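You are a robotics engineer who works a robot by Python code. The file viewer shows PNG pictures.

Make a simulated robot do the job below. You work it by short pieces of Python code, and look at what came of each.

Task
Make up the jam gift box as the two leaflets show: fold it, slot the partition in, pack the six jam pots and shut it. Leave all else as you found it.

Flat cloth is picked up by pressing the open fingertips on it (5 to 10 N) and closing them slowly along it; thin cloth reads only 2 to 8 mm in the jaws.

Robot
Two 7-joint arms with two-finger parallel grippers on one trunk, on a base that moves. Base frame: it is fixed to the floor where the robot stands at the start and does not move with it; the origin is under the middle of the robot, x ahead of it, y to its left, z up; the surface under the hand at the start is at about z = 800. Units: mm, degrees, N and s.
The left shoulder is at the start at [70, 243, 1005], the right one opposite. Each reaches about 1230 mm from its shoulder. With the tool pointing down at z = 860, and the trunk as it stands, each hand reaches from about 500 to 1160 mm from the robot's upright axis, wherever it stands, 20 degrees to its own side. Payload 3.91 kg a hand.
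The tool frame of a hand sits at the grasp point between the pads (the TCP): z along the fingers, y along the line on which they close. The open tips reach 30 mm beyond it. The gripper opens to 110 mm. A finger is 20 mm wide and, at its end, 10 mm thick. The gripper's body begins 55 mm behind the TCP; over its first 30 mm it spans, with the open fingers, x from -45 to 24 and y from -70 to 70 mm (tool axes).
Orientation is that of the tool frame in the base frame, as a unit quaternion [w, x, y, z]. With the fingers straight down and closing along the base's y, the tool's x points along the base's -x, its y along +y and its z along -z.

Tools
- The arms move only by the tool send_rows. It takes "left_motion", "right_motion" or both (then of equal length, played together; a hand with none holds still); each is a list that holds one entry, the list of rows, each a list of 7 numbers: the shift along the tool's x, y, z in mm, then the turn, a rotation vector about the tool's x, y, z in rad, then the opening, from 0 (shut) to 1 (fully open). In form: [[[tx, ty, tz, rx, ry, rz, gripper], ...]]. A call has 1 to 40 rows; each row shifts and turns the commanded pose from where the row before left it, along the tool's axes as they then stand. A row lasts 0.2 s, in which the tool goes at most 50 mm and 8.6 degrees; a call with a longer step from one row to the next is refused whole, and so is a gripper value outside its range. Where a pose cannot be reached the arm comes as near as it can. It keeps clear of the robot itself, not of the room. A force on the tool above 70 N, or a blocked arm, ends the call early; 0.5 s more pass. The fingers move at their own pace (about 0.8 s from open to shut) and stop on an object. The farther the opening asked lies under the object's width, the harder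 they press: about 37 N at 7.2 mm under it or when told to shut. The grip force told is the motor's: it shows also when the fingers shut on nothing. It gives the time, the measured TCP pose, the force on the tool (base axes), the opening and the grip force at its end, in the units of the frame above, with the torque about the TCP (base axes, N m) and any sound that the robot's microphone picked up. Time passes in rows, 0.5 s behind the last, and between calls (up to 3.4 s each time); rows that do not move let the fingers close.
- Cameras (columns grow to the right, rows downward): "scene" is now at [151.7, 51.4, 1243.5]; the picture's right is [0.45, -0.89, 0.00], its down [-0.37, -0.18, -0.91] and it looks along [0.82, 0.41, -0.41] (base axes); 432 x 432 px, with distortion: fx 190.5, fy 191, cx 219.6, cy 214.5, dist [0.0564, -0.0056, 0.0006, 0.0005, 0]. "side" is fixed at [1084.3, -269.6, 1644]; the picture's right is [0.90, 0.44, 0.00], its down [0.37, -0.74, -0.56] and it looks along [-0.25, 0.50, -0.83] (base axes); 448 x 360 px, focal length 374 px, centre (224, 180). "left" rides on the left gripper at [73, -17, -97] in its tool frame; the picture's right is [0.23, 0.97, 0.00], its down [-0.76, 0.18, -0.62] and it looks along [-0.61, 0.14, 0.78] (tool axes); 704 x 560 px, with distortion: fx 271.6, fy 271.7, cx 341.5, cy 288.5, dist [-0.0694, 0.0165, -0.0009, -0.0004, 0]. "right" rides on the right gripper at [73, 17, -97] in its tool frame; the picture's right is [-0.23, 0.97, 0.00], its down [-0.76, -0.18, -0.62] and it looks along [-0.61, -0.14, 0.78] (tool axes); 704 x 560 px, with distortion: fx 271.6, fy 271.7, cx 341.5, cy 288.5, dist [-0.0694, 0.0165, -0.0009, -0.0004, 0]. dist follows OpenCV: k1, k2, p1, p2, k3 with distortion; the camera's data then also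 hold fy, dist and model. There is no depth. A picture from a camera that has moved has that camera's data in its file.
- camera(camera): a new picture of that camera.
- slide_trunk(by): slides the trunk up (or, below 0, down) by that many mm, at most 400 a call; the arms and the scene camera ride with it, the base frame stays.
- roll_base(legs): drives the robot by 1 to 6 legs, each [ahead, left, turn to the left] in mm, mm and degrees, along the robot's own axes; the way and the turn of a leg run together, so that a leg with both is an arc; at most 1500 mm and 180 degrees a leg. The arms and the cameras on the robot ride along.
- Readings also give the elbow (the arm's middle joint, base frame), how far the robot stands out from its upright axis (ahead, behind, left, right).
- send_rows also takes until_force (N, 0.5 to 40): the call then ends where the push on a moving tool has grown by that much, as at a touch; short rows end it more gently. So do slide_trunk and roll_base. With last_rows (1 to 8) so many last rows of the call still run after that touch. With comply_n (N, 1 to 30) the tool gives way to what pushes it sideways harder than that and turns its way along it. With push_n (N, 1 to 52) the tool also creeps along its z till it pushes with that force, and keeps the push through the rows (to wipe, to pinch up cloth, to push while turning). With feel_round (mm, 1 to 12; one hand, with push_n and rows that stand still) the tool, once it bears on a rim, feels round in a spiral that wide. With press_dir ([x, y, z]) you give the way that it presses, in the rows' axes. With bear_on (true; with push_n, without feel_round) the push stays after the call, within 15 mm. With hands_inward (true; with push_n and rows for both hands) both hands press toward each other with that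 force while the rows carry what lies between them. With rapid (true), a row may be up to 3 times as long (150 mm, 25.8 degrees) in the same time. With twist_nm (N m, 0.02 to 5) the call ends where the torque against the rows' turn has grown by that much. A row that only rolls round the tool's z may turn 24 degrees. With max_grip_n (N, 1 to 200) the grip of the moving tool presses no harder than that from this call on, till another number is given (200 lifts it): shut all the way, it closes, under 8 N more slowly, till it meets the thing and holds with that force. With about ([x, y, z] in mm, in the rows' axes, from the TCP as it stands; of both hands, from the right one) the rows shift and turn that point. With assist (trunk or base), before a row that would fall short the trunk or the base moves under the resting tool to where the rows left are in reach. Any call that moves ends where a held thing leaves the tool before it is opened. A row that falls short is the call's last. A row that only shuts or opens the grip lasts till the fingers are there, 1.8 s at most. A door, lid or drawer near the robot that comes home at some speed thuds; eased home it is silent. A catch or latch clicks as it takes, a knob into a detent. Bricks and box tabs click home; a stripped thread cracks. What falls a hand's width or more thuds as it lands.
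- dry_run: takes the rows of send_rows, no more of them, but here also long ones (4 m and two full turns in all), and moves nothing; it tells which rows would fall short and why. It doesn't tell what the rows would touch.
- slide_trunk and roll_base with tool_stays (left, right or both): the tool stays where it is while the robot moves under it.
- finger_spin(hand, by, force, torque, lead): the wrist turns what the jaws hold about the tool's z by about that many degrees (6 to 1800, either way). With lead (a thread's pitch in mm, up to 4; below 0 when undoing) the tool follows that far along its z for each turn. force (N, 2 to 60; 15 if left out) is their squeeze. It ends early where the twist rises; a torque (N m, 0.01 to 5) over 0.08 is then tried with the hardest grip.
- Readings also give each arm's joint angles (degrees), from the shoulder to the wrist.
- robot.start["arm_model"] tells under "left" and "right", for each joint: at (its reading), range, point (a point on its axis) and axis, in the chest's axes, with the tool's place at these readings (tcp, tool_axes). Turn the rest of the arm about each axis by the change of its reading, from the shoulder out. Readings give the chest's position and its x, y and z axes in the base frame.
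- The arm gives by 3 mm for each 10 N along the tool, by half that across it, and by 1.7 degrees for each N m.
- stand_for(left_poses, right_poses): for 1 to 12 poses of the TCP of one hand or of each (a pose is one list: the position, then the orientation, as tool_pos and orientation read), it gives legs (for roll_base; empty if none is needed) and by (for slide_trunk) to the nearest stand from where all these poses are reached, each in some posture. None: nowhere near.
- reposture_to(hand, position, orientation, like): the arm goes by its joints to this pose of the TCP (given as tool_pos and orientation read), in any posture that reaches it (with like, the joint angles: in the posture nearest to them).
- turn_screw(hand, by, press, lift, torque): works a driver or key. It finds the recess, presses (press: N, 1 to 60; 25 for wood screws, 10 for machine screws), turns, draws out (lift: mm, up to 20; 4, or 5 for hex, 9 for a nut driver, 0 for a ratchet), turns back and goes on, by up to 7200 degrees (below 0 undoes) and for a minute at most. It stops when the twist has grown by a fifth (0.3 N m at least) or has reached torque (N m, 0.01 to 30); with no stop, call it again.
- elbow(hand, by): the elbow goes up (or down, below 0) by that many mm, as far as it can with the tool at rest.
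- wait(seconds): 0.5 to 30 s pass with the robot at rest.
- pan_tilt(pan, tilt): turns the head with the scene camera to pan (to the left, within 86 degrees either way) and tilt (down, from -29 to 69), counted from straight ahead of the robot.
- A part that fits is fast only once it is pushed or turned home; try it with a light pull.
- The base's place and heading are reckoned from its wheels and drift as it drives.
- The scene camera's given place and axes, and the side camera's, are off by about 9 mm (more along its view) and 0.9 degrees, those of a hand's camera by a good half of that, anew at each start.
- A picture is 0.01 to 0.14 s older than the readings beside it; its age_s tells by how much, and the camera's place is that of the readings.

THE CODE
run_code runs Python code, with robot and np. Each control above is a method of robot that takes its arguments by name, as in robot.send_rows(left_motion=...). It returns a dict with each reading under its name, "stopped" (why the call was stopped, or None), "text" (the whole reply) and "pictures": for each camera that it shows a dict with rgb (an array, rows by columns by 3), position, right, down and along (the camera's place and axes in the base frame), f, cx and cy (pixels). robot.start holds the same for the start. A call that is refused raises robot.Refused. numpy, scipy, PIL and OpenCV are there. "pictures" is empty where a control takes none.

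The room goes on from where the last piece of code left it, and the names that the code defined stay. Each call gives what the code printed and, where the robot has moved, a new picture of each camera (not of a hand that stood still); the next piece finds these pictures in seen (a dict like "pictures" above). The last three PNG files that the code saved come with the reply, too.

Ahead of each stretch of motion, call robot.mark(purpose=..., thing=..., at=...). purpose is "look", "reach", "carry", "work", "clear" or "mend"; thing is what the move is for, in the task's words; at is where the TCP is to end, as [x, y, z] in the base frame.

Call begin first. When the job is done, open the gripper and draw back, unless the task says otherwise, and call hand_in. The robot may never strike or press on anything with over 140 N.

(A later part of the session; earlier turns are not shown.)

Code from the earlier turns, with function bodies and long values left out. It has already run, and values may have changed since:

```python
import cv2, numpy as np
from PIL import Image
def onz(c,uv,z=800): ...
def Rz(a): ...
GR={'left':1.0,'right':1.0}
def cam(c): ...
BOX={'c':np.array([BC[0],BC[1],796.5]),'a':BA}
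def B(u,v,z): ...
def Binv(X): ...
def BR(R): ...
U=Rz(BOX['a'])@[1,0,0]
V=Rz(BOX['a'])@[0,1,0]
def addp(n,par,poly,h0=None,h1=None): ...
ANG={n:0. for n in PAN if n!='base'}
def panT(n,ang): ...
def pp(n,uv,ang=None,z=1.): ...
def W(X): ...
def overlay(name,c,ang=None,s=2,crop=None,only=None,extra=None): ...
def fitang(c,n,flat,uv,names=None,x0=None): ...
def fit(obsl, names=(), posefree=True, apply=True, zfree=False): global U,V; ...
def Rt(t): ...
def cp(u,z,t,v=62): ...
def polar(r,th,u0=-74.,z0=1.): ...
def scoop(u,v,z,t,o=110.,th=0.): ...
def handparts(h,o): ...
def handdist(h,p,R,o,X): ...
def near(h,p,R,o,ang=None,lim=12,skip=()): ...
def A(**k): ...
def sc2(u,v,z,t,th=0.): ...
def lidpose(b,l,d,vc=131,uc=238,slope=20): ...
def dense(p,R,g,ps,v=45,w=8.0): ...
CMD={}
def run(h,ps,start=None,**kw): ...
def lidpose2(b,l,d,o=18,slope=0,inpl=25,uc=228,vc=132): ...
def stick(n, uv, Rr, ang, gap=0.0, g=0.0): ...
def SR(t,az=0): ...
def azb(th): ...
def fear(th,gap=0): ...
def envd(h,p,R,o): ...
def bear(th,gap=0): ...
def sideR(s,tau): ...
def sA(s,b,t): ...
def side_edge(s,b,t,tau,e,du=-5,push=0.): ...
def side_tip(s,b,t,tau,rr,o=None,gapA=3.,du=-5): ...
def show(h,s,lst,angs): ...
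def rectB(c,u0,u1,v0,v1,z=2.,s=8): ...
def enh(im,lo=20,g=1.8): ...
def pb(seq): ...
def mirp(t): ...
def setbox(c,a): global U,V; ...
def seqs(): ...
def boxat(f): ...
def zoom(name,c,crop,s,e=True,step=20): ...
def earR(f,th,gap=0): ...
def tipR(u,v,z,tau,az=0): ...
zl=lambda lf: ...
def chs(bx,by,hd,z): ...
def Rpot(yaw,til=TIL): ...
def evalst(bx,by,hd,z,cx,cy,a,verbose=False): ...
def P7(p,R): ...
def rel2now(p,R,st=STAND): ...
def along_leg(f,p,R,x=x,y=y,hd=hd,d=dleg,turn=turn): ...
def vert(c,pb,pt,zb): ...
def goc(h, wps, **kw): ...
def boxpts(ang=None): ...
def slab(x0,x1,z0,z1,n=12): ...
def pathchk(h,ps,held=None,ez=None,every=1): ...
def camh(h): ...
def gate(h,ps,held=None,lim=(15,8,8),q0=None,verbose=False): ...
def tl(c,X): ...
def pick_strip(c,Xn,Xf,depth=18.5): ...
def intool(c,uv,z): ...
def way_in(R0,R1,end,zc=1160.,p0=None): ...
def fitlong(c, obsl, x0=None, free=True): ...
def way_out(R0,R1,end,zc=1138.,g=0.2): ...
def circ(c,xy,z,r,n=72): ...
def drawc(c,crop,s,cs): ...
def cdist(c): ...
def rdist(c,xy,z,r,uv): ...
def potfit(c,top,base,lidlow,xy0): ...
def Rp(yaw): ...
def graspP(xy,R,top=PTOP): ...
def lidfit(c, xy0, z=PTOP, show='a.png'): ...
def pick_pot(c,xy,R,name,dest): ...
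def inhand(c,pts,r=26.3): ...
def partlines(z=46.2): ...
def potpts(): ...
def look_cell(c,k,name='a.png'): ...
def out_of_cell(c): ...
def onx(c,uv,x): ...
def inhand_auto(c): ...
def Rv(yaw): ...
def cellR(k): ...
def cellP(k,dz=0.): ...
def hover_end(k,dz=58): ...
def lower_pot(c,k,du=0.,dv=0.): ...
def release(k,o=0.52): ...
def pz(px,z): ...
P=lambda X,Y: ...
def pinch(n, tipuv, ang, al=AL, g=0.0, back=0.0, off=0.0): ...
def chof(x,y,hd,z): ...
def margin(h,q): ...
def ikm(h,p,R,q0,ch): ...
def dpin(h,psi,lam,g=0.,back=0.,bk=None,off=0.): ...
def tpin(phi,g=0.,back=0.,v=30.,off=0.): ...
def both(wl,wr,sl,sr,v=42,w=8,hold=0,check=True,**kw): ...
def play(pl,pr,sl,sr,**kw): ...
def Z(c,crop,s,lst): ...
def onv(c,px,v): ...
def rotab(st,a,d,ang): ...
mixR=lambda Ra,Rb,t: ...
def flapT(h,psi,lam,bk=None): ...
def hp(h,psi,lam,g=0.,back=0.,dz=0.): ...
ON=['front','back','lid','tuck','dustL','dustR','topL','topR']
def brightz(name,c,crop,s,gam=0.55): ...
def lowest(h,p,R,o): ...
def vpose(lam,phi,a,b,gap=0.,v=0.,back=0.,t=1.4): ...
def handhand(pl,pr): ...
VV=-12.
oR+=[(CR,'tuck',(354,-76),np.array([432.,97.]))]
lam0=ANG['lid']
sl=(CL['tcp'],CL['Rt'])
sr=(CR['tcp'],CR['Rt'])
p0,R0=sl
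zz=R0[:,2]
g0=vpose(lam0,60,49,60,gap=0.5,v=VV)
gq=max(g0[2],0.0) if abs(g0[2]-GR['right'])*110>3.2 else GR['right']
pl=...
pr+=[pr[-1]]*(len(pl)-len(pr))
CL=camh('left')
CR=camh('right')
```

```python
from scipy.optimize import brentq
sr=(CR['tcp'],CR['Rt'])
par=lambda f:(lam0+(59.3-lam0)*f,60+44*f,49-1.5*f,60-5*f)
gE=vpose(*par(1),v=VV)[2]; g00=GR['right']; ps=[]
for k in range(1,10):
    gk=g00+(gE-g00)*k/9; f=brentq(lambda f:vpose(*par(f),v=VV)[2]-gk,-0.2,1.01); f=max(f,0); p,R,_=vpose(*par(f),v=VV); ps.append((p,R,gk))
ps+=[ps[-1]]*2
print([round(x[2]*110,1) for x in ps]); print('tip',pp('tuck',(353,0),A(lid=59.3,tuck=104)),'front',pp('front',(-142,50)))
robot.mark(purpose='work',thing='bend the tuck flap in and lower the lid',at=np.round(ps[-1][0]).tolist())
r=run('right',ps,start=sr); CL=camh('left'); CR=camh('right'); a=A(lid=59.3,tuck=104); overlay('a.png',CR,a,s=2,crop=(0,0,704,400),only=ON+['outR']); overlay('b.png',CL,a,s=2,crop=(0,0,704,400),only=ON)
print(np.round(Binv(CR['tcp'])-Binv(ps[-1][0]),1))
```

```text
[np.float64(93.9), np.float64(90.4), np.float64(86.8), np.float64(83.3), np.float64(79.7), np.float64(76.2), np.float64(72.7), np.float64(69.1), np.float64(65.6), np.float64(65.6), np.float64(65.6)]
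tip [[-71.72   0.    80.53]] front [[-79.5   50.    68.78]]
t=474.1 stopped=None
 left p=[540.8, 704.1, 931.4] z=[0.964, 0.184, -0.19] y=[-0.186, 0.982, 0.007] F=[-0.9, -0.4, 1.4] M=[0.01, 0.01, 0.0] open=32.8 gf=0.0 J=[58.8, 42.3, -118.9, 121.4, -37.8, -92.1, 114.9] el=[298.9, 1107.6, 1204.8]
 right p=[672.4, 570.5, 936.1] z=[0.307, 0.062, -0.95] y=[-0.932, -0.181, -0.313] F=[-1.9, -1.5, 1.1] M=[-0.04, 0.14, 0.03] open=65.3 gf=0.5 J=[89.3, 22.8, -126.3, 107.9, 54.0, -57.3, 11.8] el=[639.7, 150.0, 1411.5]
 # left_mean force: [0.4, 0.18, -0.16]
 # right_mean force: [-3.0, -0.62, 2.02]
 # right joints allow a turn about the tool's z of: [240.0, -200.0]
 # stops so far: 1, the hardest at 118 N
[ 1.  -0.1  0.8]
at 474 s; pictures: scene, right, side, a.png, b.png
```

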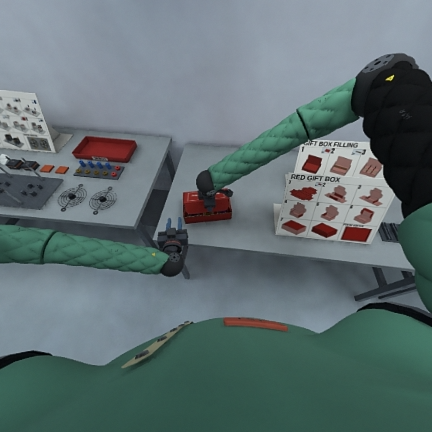

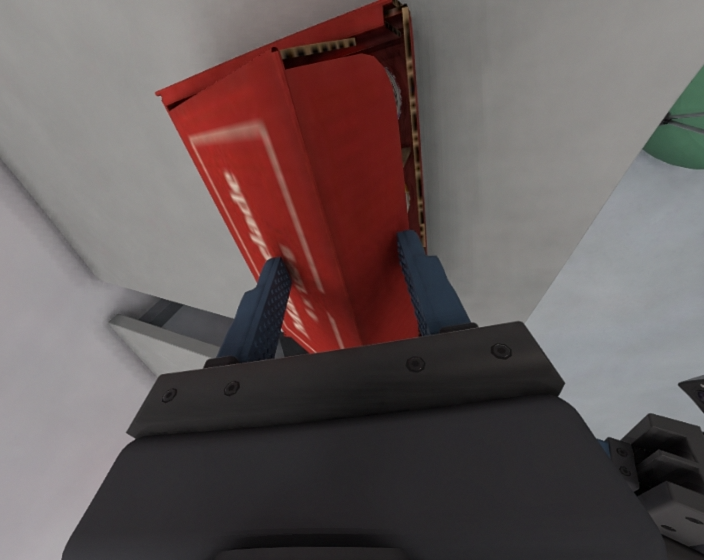

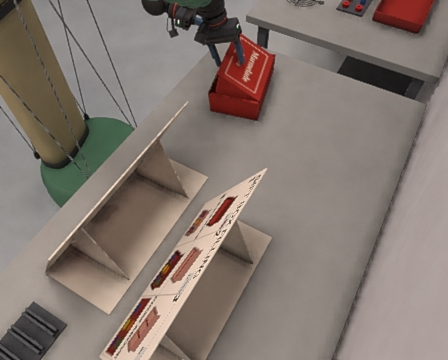

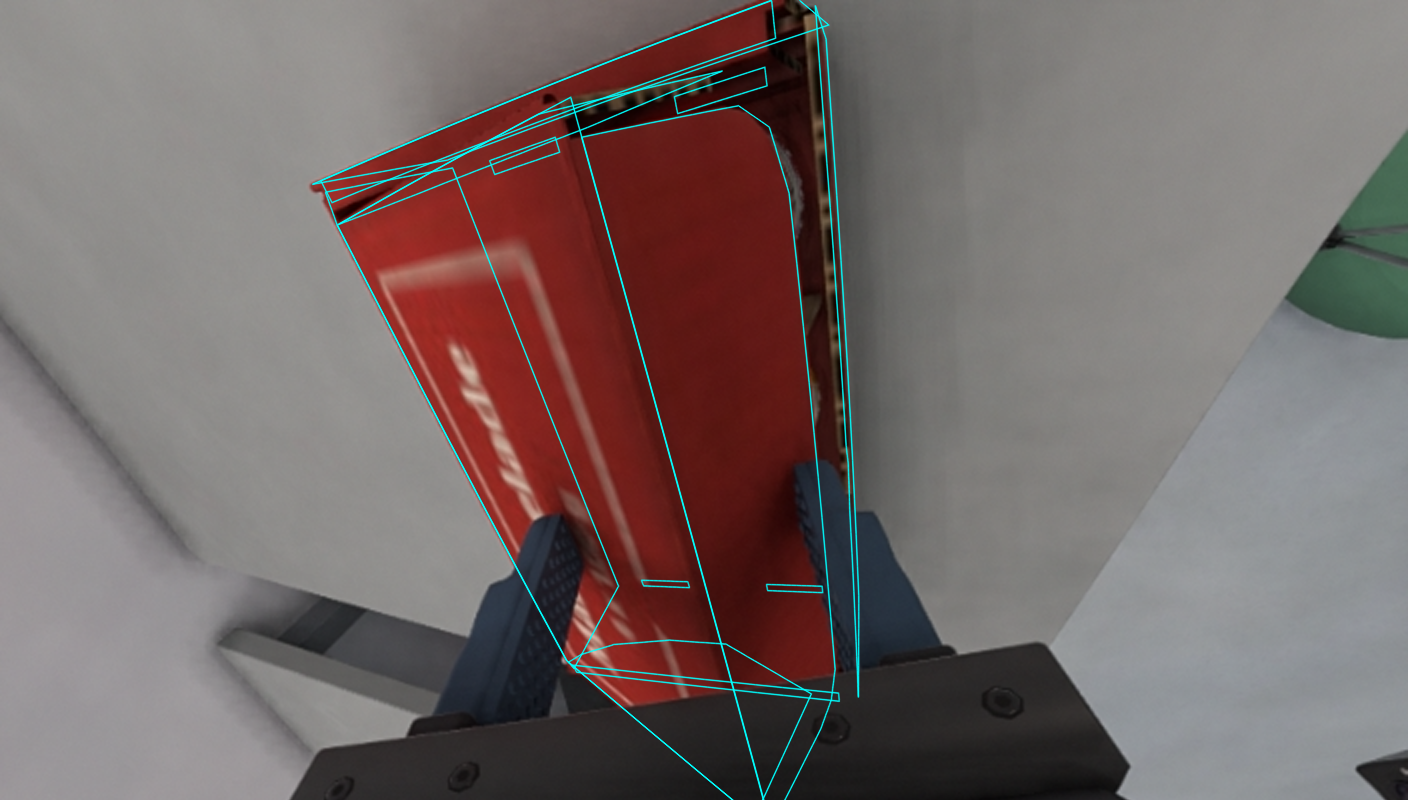

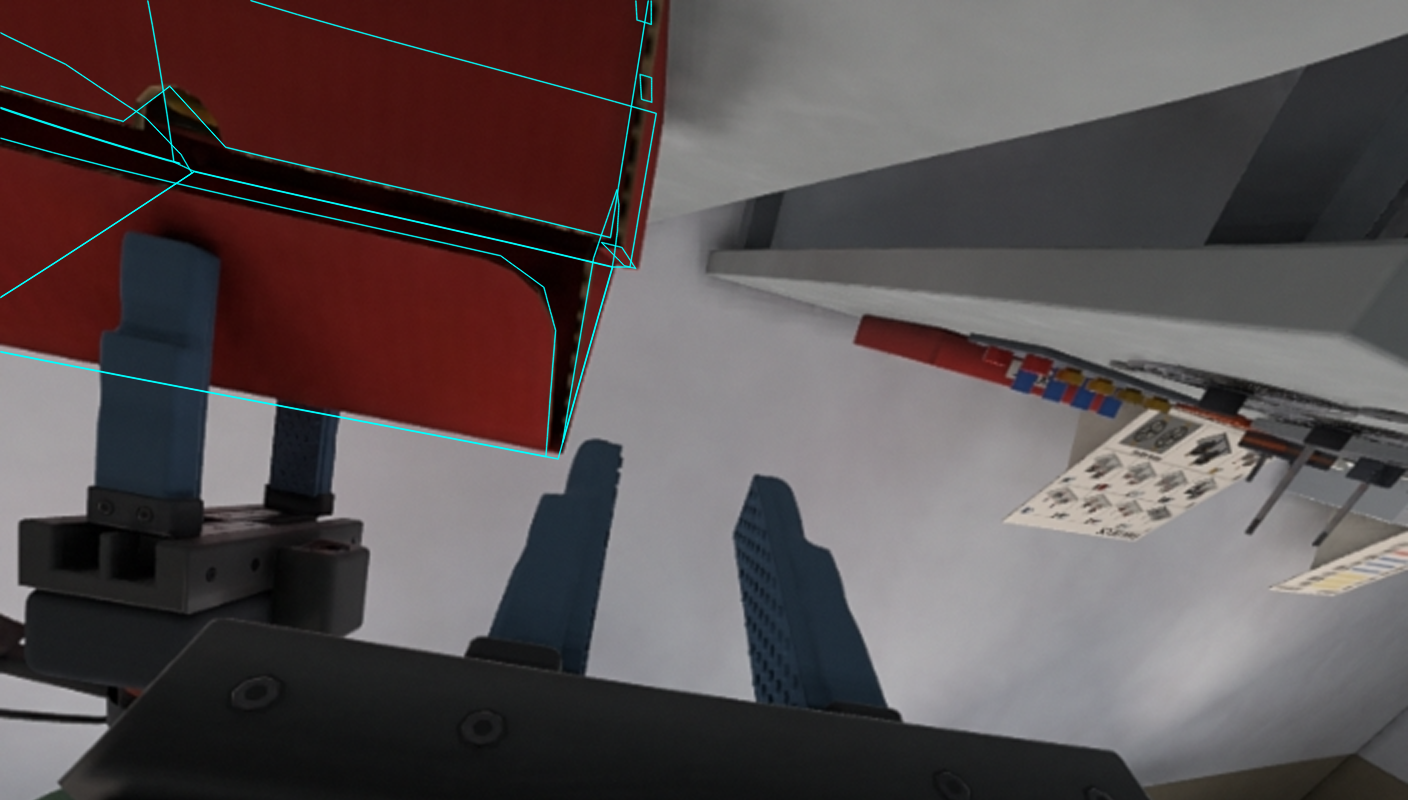

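```python
st=CMD['right']; HG=W(pp('lid',(145,0)))[0]; g=GR['right']
ps=[(*rotab(st,HG,-V,a),g) for a in (0.7,2.2,4.2,6.2,8,9.2,9.6,9.6)]
lam1=59.3+9.6; a=A(lid=lam1,tuck=104); print(near('right',*ps[-1][:2],g*110,a,lim=10),pp('tuck',(353,0),a))
robot.mark(purpose='work',thing='tuck flap in behind the front wall',at=np.round(ps[-1][0]).tolist())
r=run('right',ps,start=st); CL=camh('left'); CR=camh('right'); overlay('a.png',CR,a,s=2,crop=(0,0,704,400),only=ON+['outR']); overlay('b.png',CL,a,s=2,crop=(0,0,704,400),only=ON)
print(np.round(Binv(CR['tcp'])-Binv(ps[-1][0]),1))
```

```text
[('front', 'tip+', -0.9), ('lid', 'tip-', 2.4), ('tuck', 'tip+', 1.5)] [[-71.14   0.    56.53]]
t=475.9 stopped=None
 left p=[540.9, 703.7, 931.4] z=[0.964, 0.184, -0.19] y=[-0.186, 0.982, 0.007] F=[0.4, 0.9, -0.1] M=[-0.02, 0.01, 0.01] open=32.8 gf=0.1 J=[58.8, 42.3, -118.9, 121.4, -37.8, -92.1, 114.9] el=[298.9, 1107.6, 1204.8]
 right p=[663.6, 568.6, 916.9] z=[0.463, 0.089, -0.882] y=[-0.866, -0.168, -0.471] F=[-1.9, -0.3, 2.6] M=[0.0, 0.01, -0.01] open=65.3 gf=0.4 J=[86.0, 22.6, -127.1, 110.0, 37.9, -62.3, 21.6] el=[640.3, 147.6, 1380.7]
 # right joints allow a turn about the tool's z of: [240.0, -210.0]
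 # stops so far: 1, the hardest at 118 N
[-0.6 -1.3  2.7]
at 476 s; pictures: scene, right, side, a.png, b.png
```

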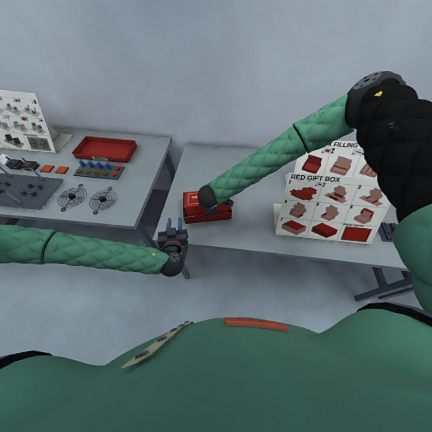

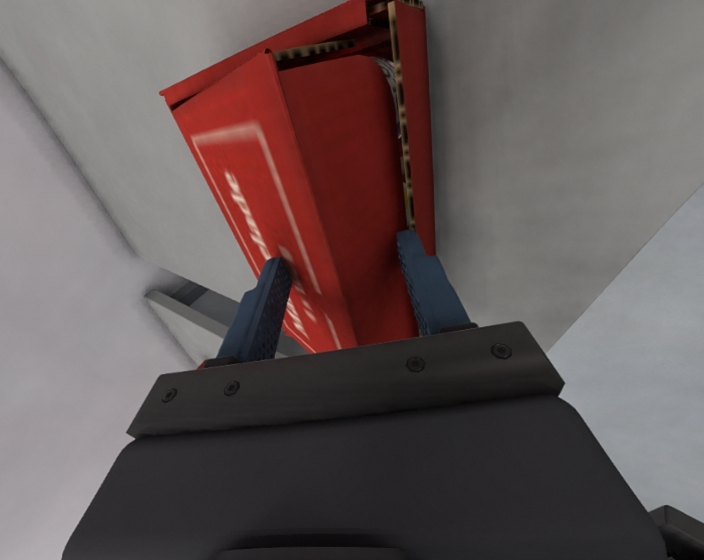

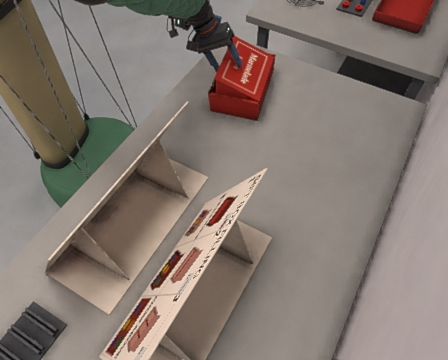

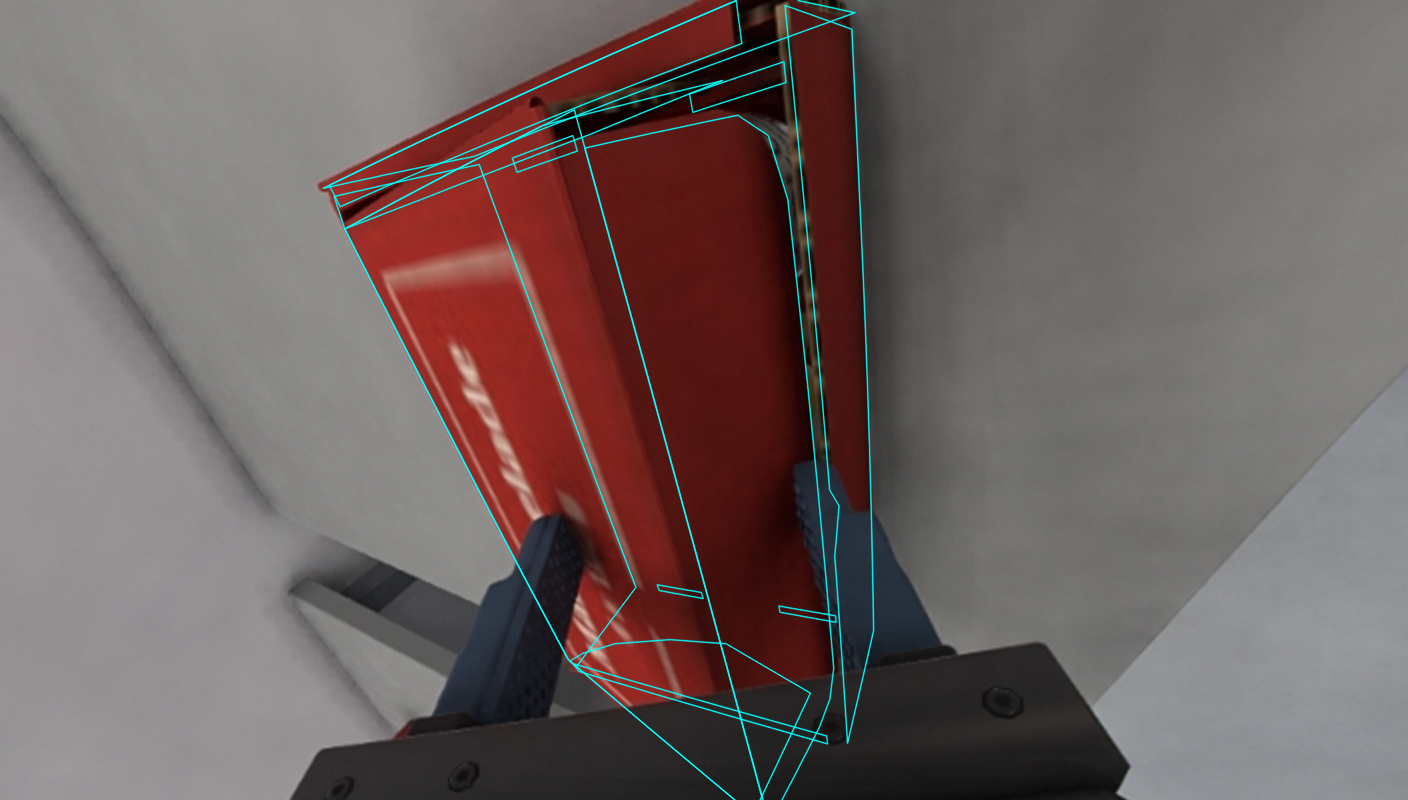

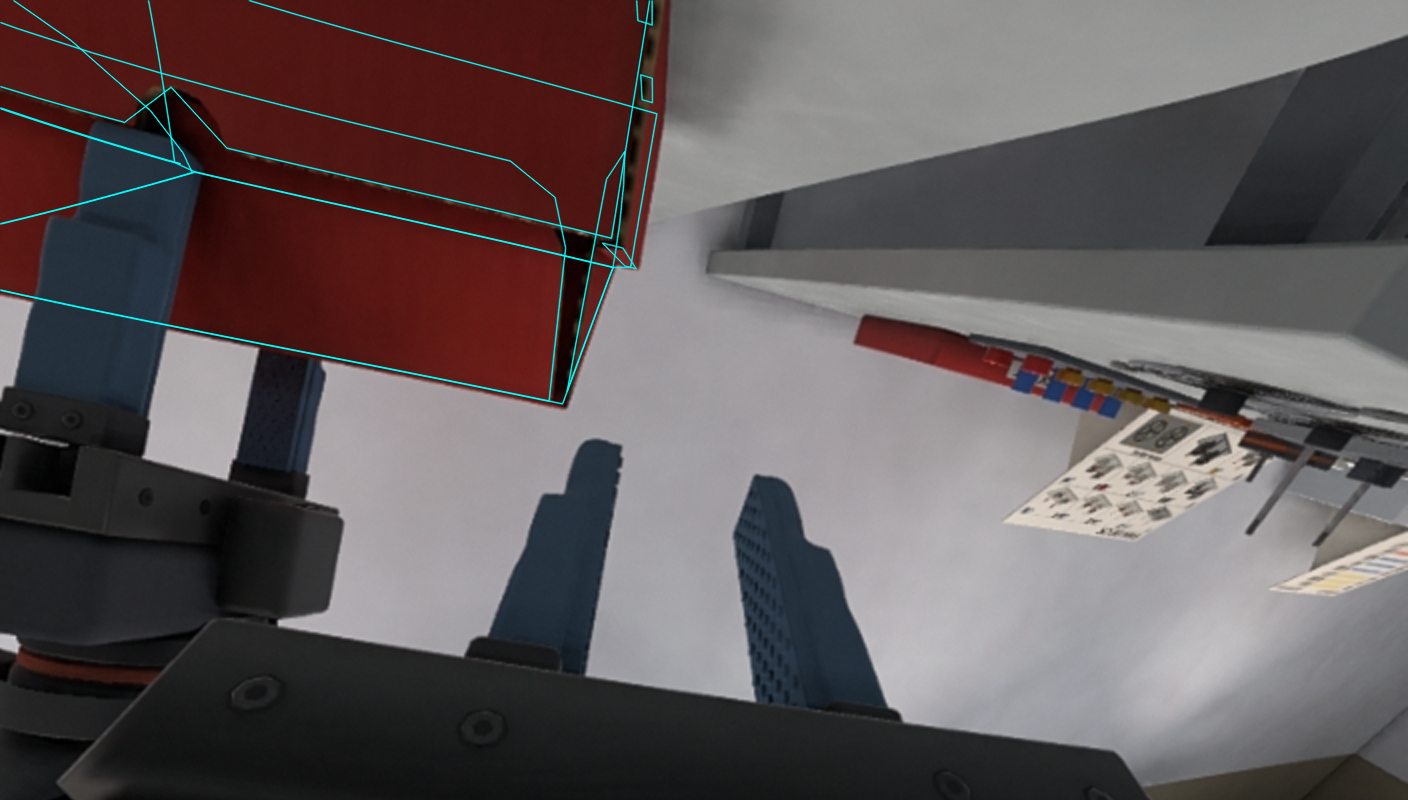

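```python
sr=(CR['tcp'],CR['Rt']); w=65.3; g=GR['right']
Rb=Rz(-BOX['a'])@sr[1]; P1=Binv(sr[0])+Rb@[0,-w/2,30]; P2=Binv(sr[0])+Rb@[0,w/2,30]; H=pp('lid',(145,0))[0]
d=P1-H; s1=np.hypot(d[0],d[2]); th=np.degrees(np.arctan2(d[2],-d[0])); print(np.round(P1,1),np.round(P2,1),s1,th,H)
def ppose(t,z2,s=s1,v=P1[1]):
    A1=np.array([H[0]-s*np.cos(np.radians(t)),v,H[2]+s*np.sin(np.radians(t))]); sb=(A1[2]-z2)/w; cb=np.sqrt(1-sb*sb)
    y=np.array([-cb,0,-sb]); x=np.array([0,-1.,0]); R=np.c_[x,y,np.cross(x,y)]; return (W(A1-R@[0,-w/2,30]),BR(R),g)
tE=-0.6   # finger-tip angle about the hinge; the lid's mid plane lies about 0.9 deg below it
fr=[0.01,0.05,0.13,0.24,0.37,0.5,0.63,0.75,0.85,0.93,0.98,1,1,1]
z2=[P2[2]+1,P2[2]+3,P2[2]+5,P2[2]+6]+[P2[2]+6]*4+[78.5,78,77.5,77,77,77]
ps=[ppose(th+(tE-th)*f,z) for f,z in zip(fr,z2)]
for p,R,_ in ps[::2]: print(np.round(Binv(p+R@[0,-w/2,30]),1),np.round(Binv(p+R@[0,w/2,30]),1))
robot.mark(purpose='work',thing='press the lid shut',at=np.round(ps[-1][0]).tolist())
r=run('right',ps,start=sr); CL=camh('left'); CR=camh('right'); a=A(lid=89.5,tuck=88); overlay('a.png',CR,a,s=2,crop=(0,0,704,400),only=ON+['outR']); brightz('b.png',CL,(0,0,400,260),3,0.7)
print(np.round(Binv(CR['tcp'])-Binv(ps[-1][0]),1))
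```

```text
[-13.8 -13.1 105.6] [-71.3 -13.3  74.8] 91.62762184575938 21.557771933975676 [71.46  0.   71.95]
[-13.9 -13.1 105.3] [-72.1 -13.1  75.8]
[-15.3 -13.1 101.3] [-77.  -13.1  79.8]
[-17.7 -13.1  93.1] [-81.8 -13.1  80.8]
[-19.4 -13.1  84.1] [-84.6 -13.1  80.8]
[-20.1 -13.1  76.3] [-85.3 -13.1  78.5]
[-20.2 -13.1  71.7] [-85.2 -13.1  77.5]
[-20.2 -13.1  71. ] [-85.2 -13.1  77. ]
t=478.7 stopped=None
 left p=[540.9, 703.7, 931.4] z=[0.965, 0.181, -0.19] y=[-0.183, 0.983, 0.006] F=[0.0, 0.5, 1.3] M=[0.02, 0.0, 0.0] open=32.8 gf=0.2 J=[59.2, 42.1, -119.5, 121.4, -37.6, -92.3, 115.2] el=[301.9, 1106.3, 1206.3]
 right p=[671.5, 570.3, 904.5] z=[-0.089, -0.014, -0.996] y=[-0.979, -0.184, 0.091] F=[-1.8, -0.5, 2.8] M=[0.02, -0.09, 0.08] open=65.0 gf=0.1 J=[86.0, 21.6, -123.4, 96.9, 86.3, -56.8, -13.9] el=[639.1, 158.3, 1384.0]
 # left_mean force: [0.21, 0.16, 0.1]
 # right_mean force: [-1.45, 0.35, 3.18]
 # right joints allow a turn about the tool's z of: [190.0, -150.0]
 # stops so far: 1, the hardest at 118 N
[ 2.5  0.5 -2.1]
at 479 s; pictures: scene, right, side, a.png, b.png
```

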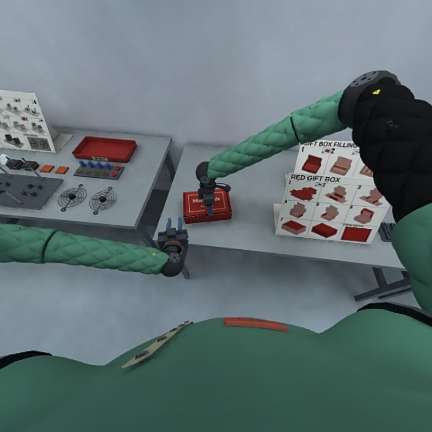

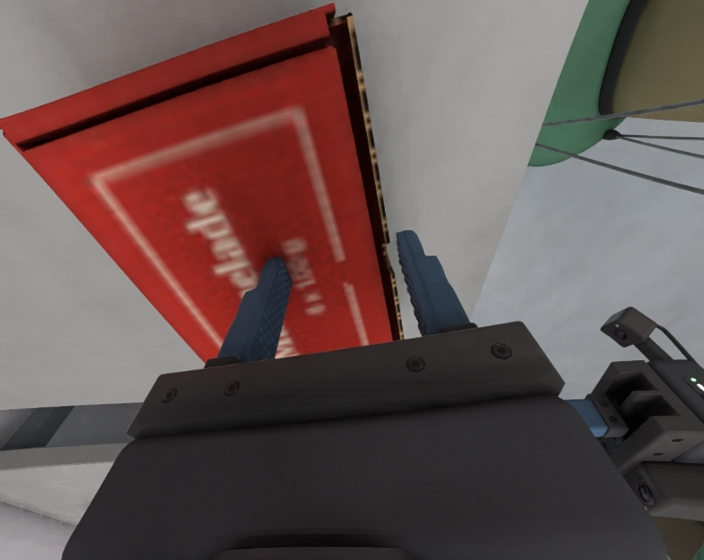

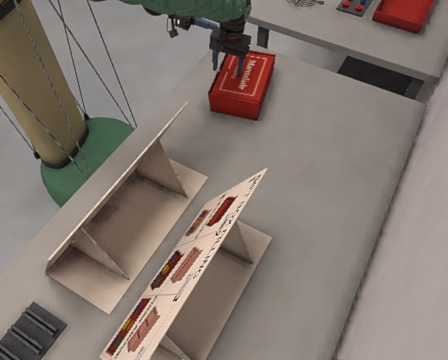

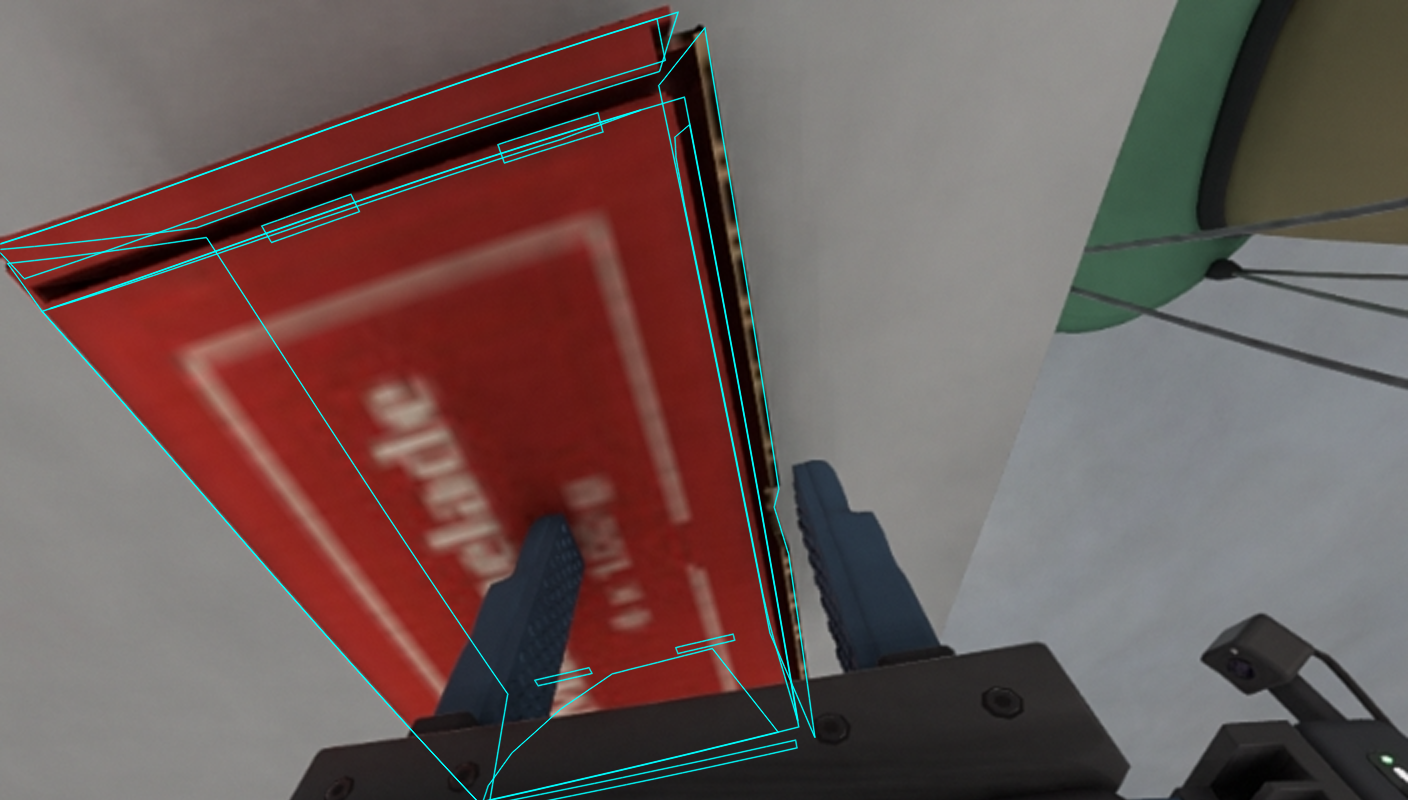

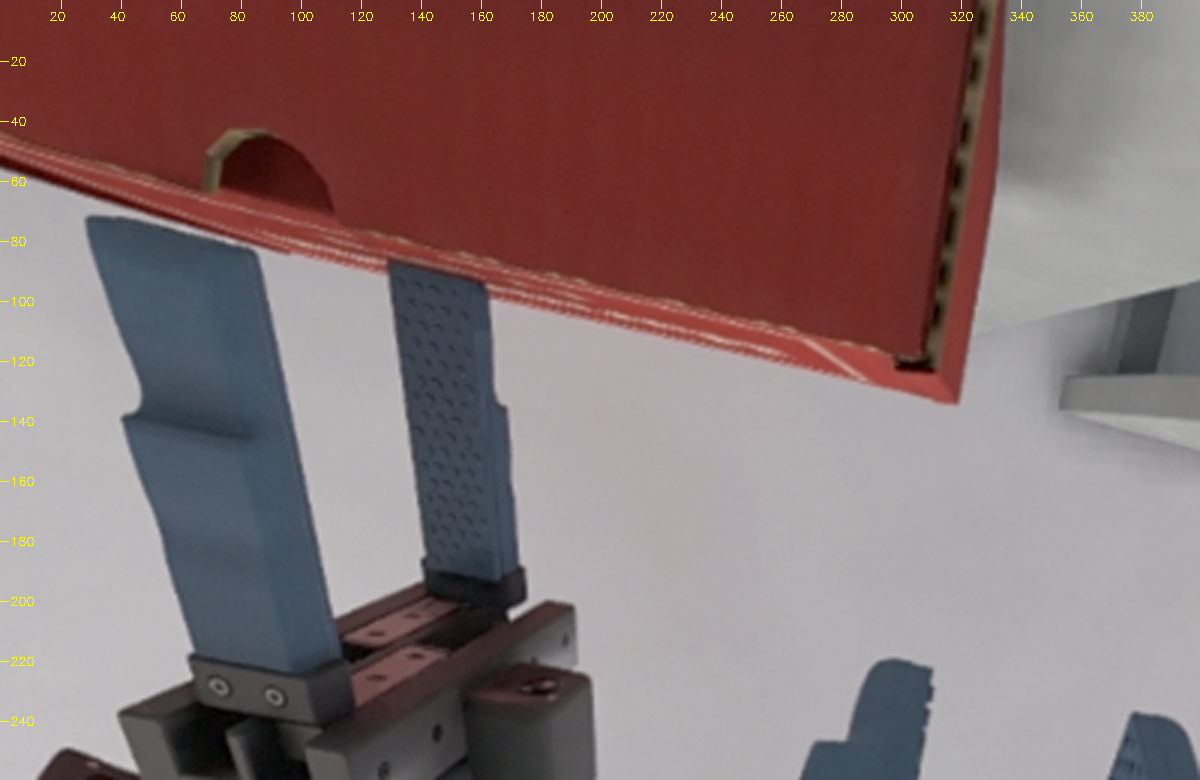

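```python
st=CMD['right']; CL0=CL
robot.mark(purpose='clear',thing='lid of the gift box',at=np.round(st[0]+[0,0,16]).tolist())
r=run('right',[(st[0]+[0,0,z],st[1],g) for z in (1,2.5,5,9,14,16)],start=st); CL=camh('left'); CR=camh('right'); brightz('b.png',CL,(0,0,400,260),3,0.7)
```

```text
t=480.2 stopped=None
 left p=[540.9, 703.6, 931.4] z=[0.965, 0.181, -0.19] y=[-0.183, 0.983, 0.006] F=[-0.9, -0.1, -0.4] M=[-0.04, 0.0, -0.03] open=32.8 gf=0.0 J=[59.1, 42.1, -119.5, 121.3, -37.7, -92.4, 115.2] el=[303.5, 1106.7, 1209.6]
 right p=[669.8, 570.6, 919.6] z=[-0.091, -0.016, -0.996] y=[-0.979, -0.184, 0.092] F=[-0.5, -0.3, 0.3] M=[0.0, -0.02, 0.0] open=65.3 gf=0.2 J=[87.3, 21.9, -123.3, 98.0, 87.2, -57.3, -13.6] el=[639.7, 159.7, 1393.9]
 # right joints allow a turn about the tool's z of: [190.0, -150.0]
 # stops so far: 1, the hardest at 118 N
at 480 s; pictures: scene, right, side, b.png
```

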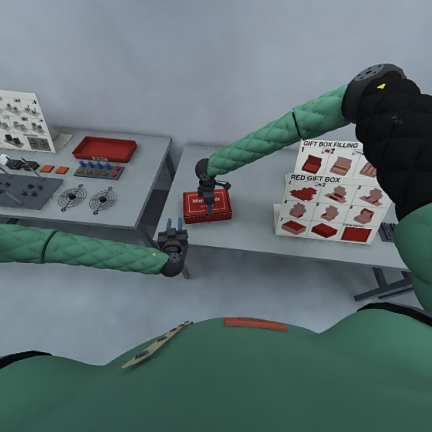

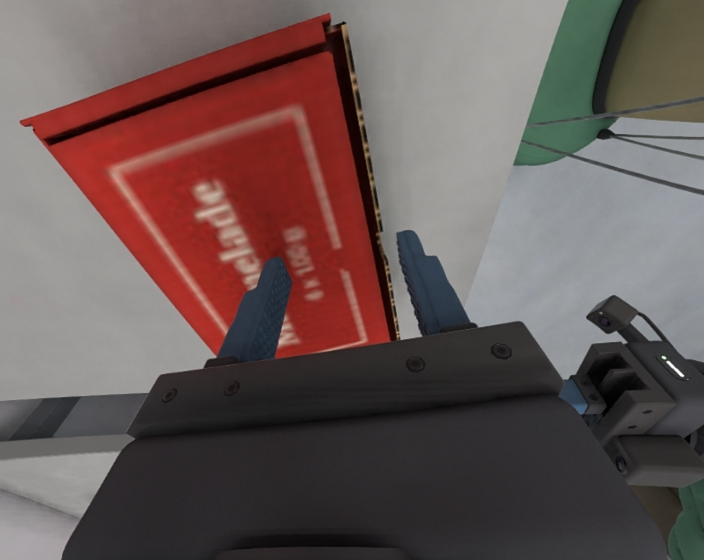

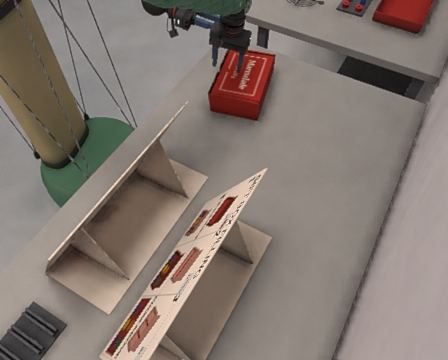

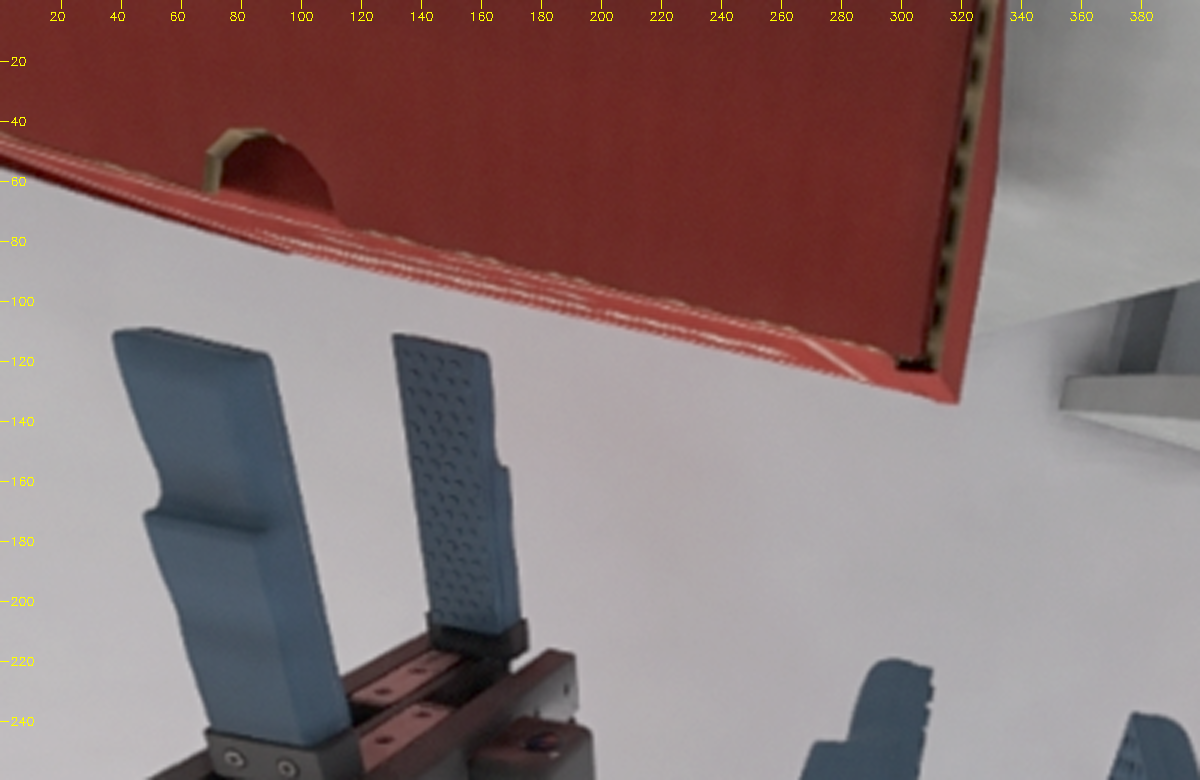

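```python
sl=(CL['tcp'],CL['Rt']); sr=(CR['tcp'],CR['Rt'])
wl=[(sl[0]-U*40+V*20+[0,0,75],sl[1],1.)]; wr=[(sr[0]+[0,0,45]-U*10,sr[1],0.8),(B(-125,-70,255),sr[1],1.)]
pl,pr=both(wl,wr,sl,sr,v=36); print(gate('right',pr),min(handhand(a_,b_) for a_,b_ in zip(pl,pr)))
robot.mark(purpose='clear',thing='gift box',at=np.round(pr[-1][0]).tolist())
r=play(pl,pr,sl,sr); CL=camh('left'); CR=camh('right')
s0=robot.start['pictures']['side']['rgb']; s1_=cam('side')['rgb']
Image.fromarray(cv2.resize(np.hstack([s0,s1_]),None,fx=1.7,fy=1.7,interpolation=cv2.INTER_CUBIC)).save('a.png')
```

```text
7 {'heldL': 999, 'heldB': 999, 'handL': 203, 'handB': -5, 'arm': 176} [  98.   32. -123.  117.   89.  -62.   -8.]
{'heldL': 999, 'heldB': 999, 'handL': 203, 'handB': -5, 'arm': 176} 89
t=482.1 stopped=None
 left p=[498.7, 718.3, 1007.7] z=[0.965, 0.177, -0.196] y=[-0.179, 0.984, 0.008] F=[-0.9, 0.2, 0.9] M=[-0.03, 0.0, -0.02] open=110.1 gf=0.1 J=[61.6, 47.6, -119.5, 132.4, -37.7, -95.1, 110.2] el=[276.0, 1144.7, 1241.5]
 right p=[609.2, 499.8, 1057.7] z=[-0.092, -0.014, -0.996] y=[-0.979, -0.181, 0.093] F=[0.0, 0.1, -0.3] M=[0.01, 0.01, 0.0] open=108.4 gf=0.1 J=[98.5, 32.5, -122.6, 117.3, 88.9, -62.1, -8.2] el=[619.5, 59.2, 1492.1]
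 # left joints allow a turn about the tool's z of: [300.0, -160.0]
 # right joints allow a turn about the tool's z of: [180.0, -160.0]
 # stops so far: 1, the hardest at 118 N
at 482 s; pictures: scene, right, left, side, a.png
```

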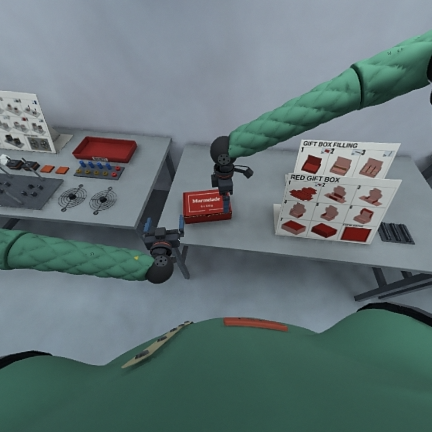

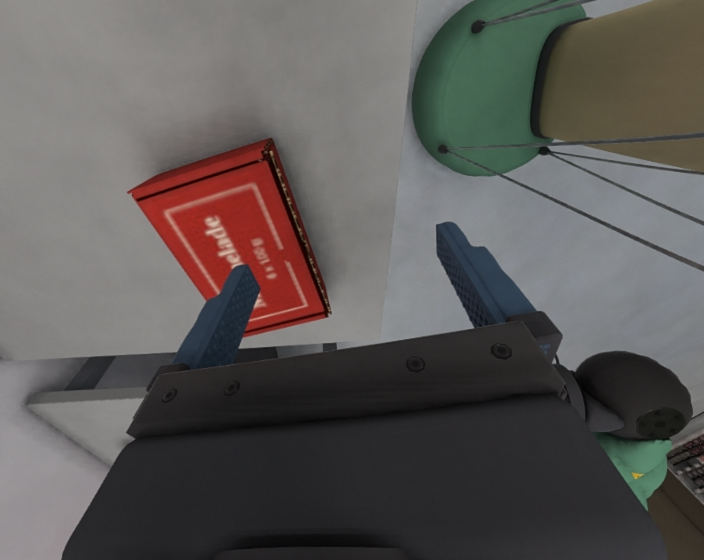

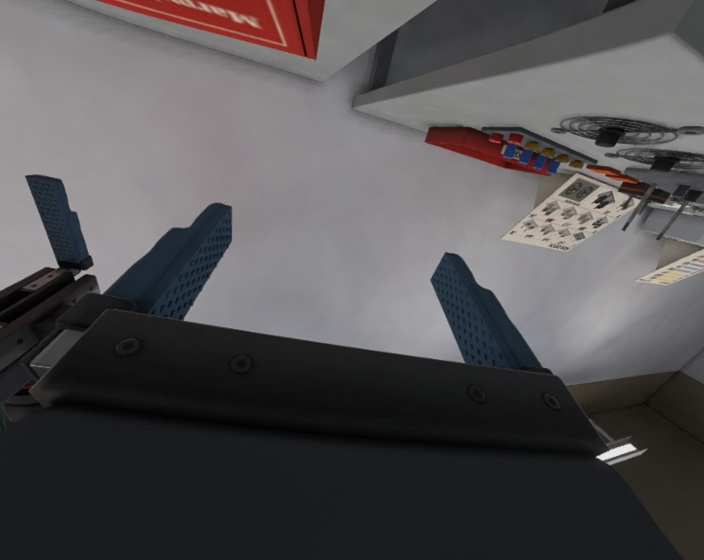

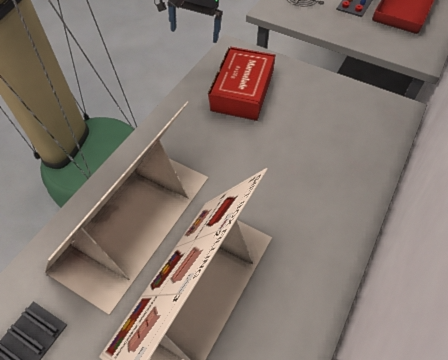

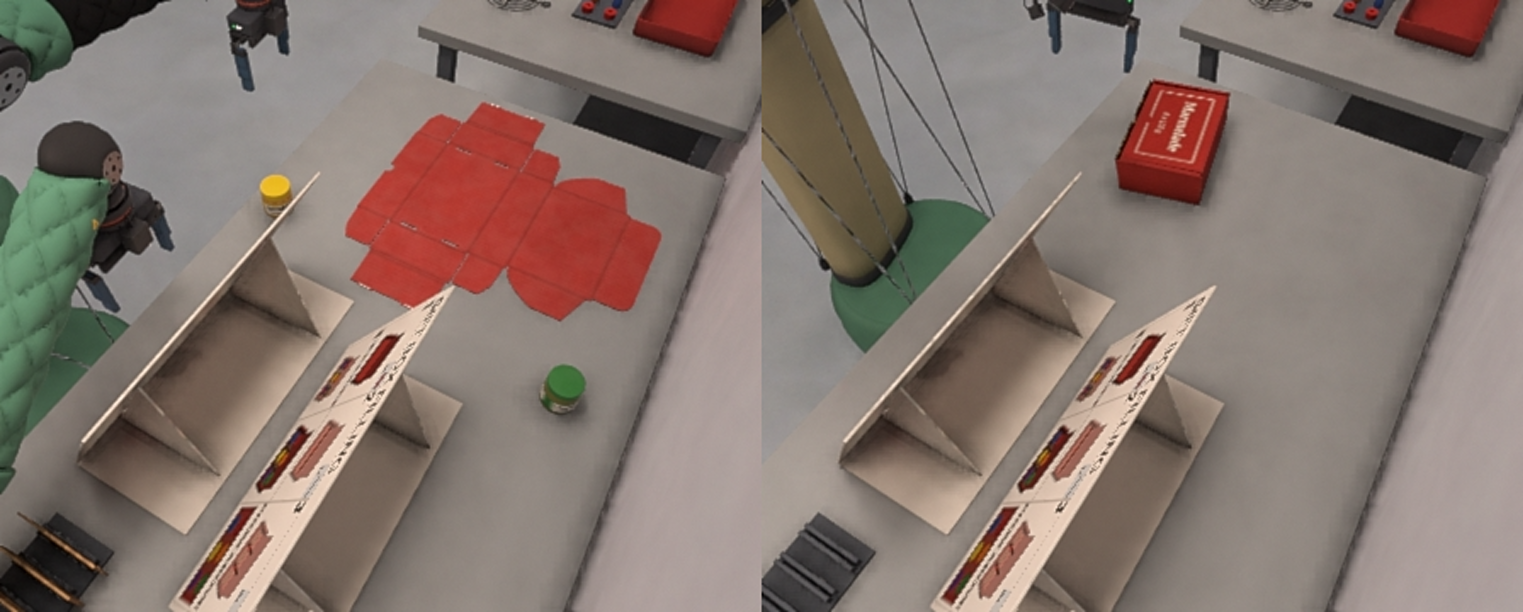

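```python
Ca=camh('right'); r=robot.wait(seconds=10); Cb=camh('right')
ia=brightz(None,Ca,(110,120,350,350),3,0.8); ib=brightz(None,Cb,(110,120,350,350),3,0.8); Image.fromarray(np.hstack([ia,ib])).save('a.png')
f=lambda c,b: np.float32(cv2.cvtColor(c['rgb'][b[1]:b[3],b[0]:b[2]],cv2.COLOR_RGB2GRAY))
print('lid front shift px',cv2.phaseCorrelate(f(Ca,(225,175,273,223)),f(Cb,(225,175,273,223)))[0],'tray corner',cv2.phaseCorrelate(f(Ca,(250,120,298,168)),f(Cb,(250,120,298,168)))[0]); print([l for l in r['text'].split('\n') if 'heard' in l or 'stops' in l])
```

```text
lid front shift px (-0.12218510441481456, 0.15019570422089146) tray corner (-0.03467075802970854, 0.18836165330115762)
['stops so far: 1, the hardest at 118 N']
at 492 s; pictures: scene, side, a.png
```

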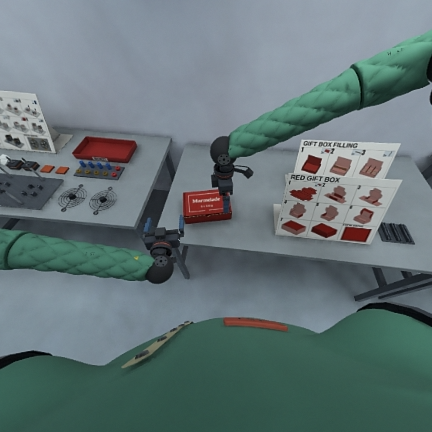

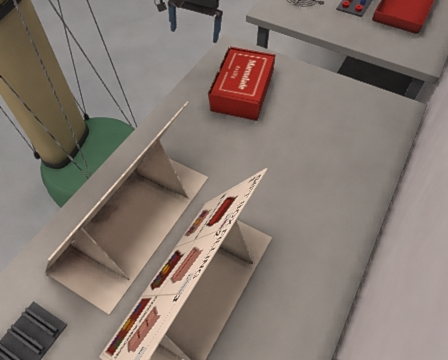

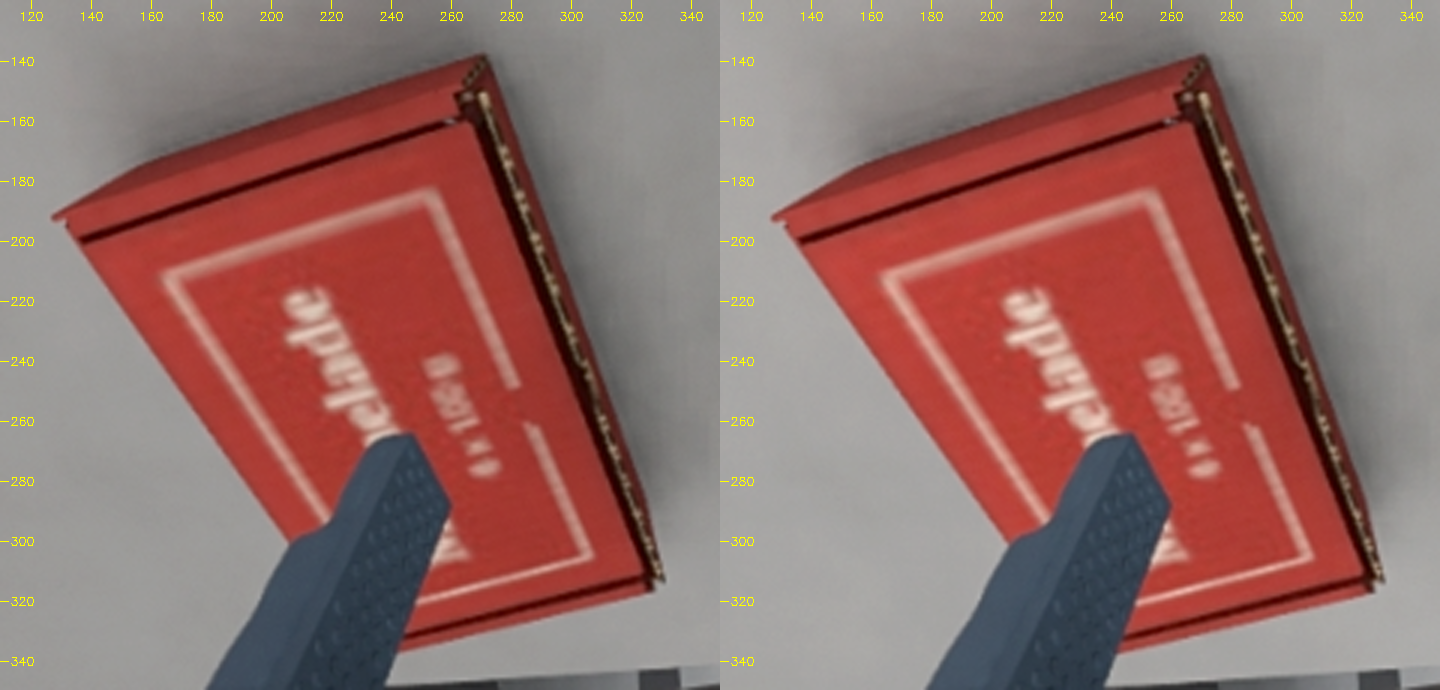

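Request:
hand_in()

```text
Handed in.
```

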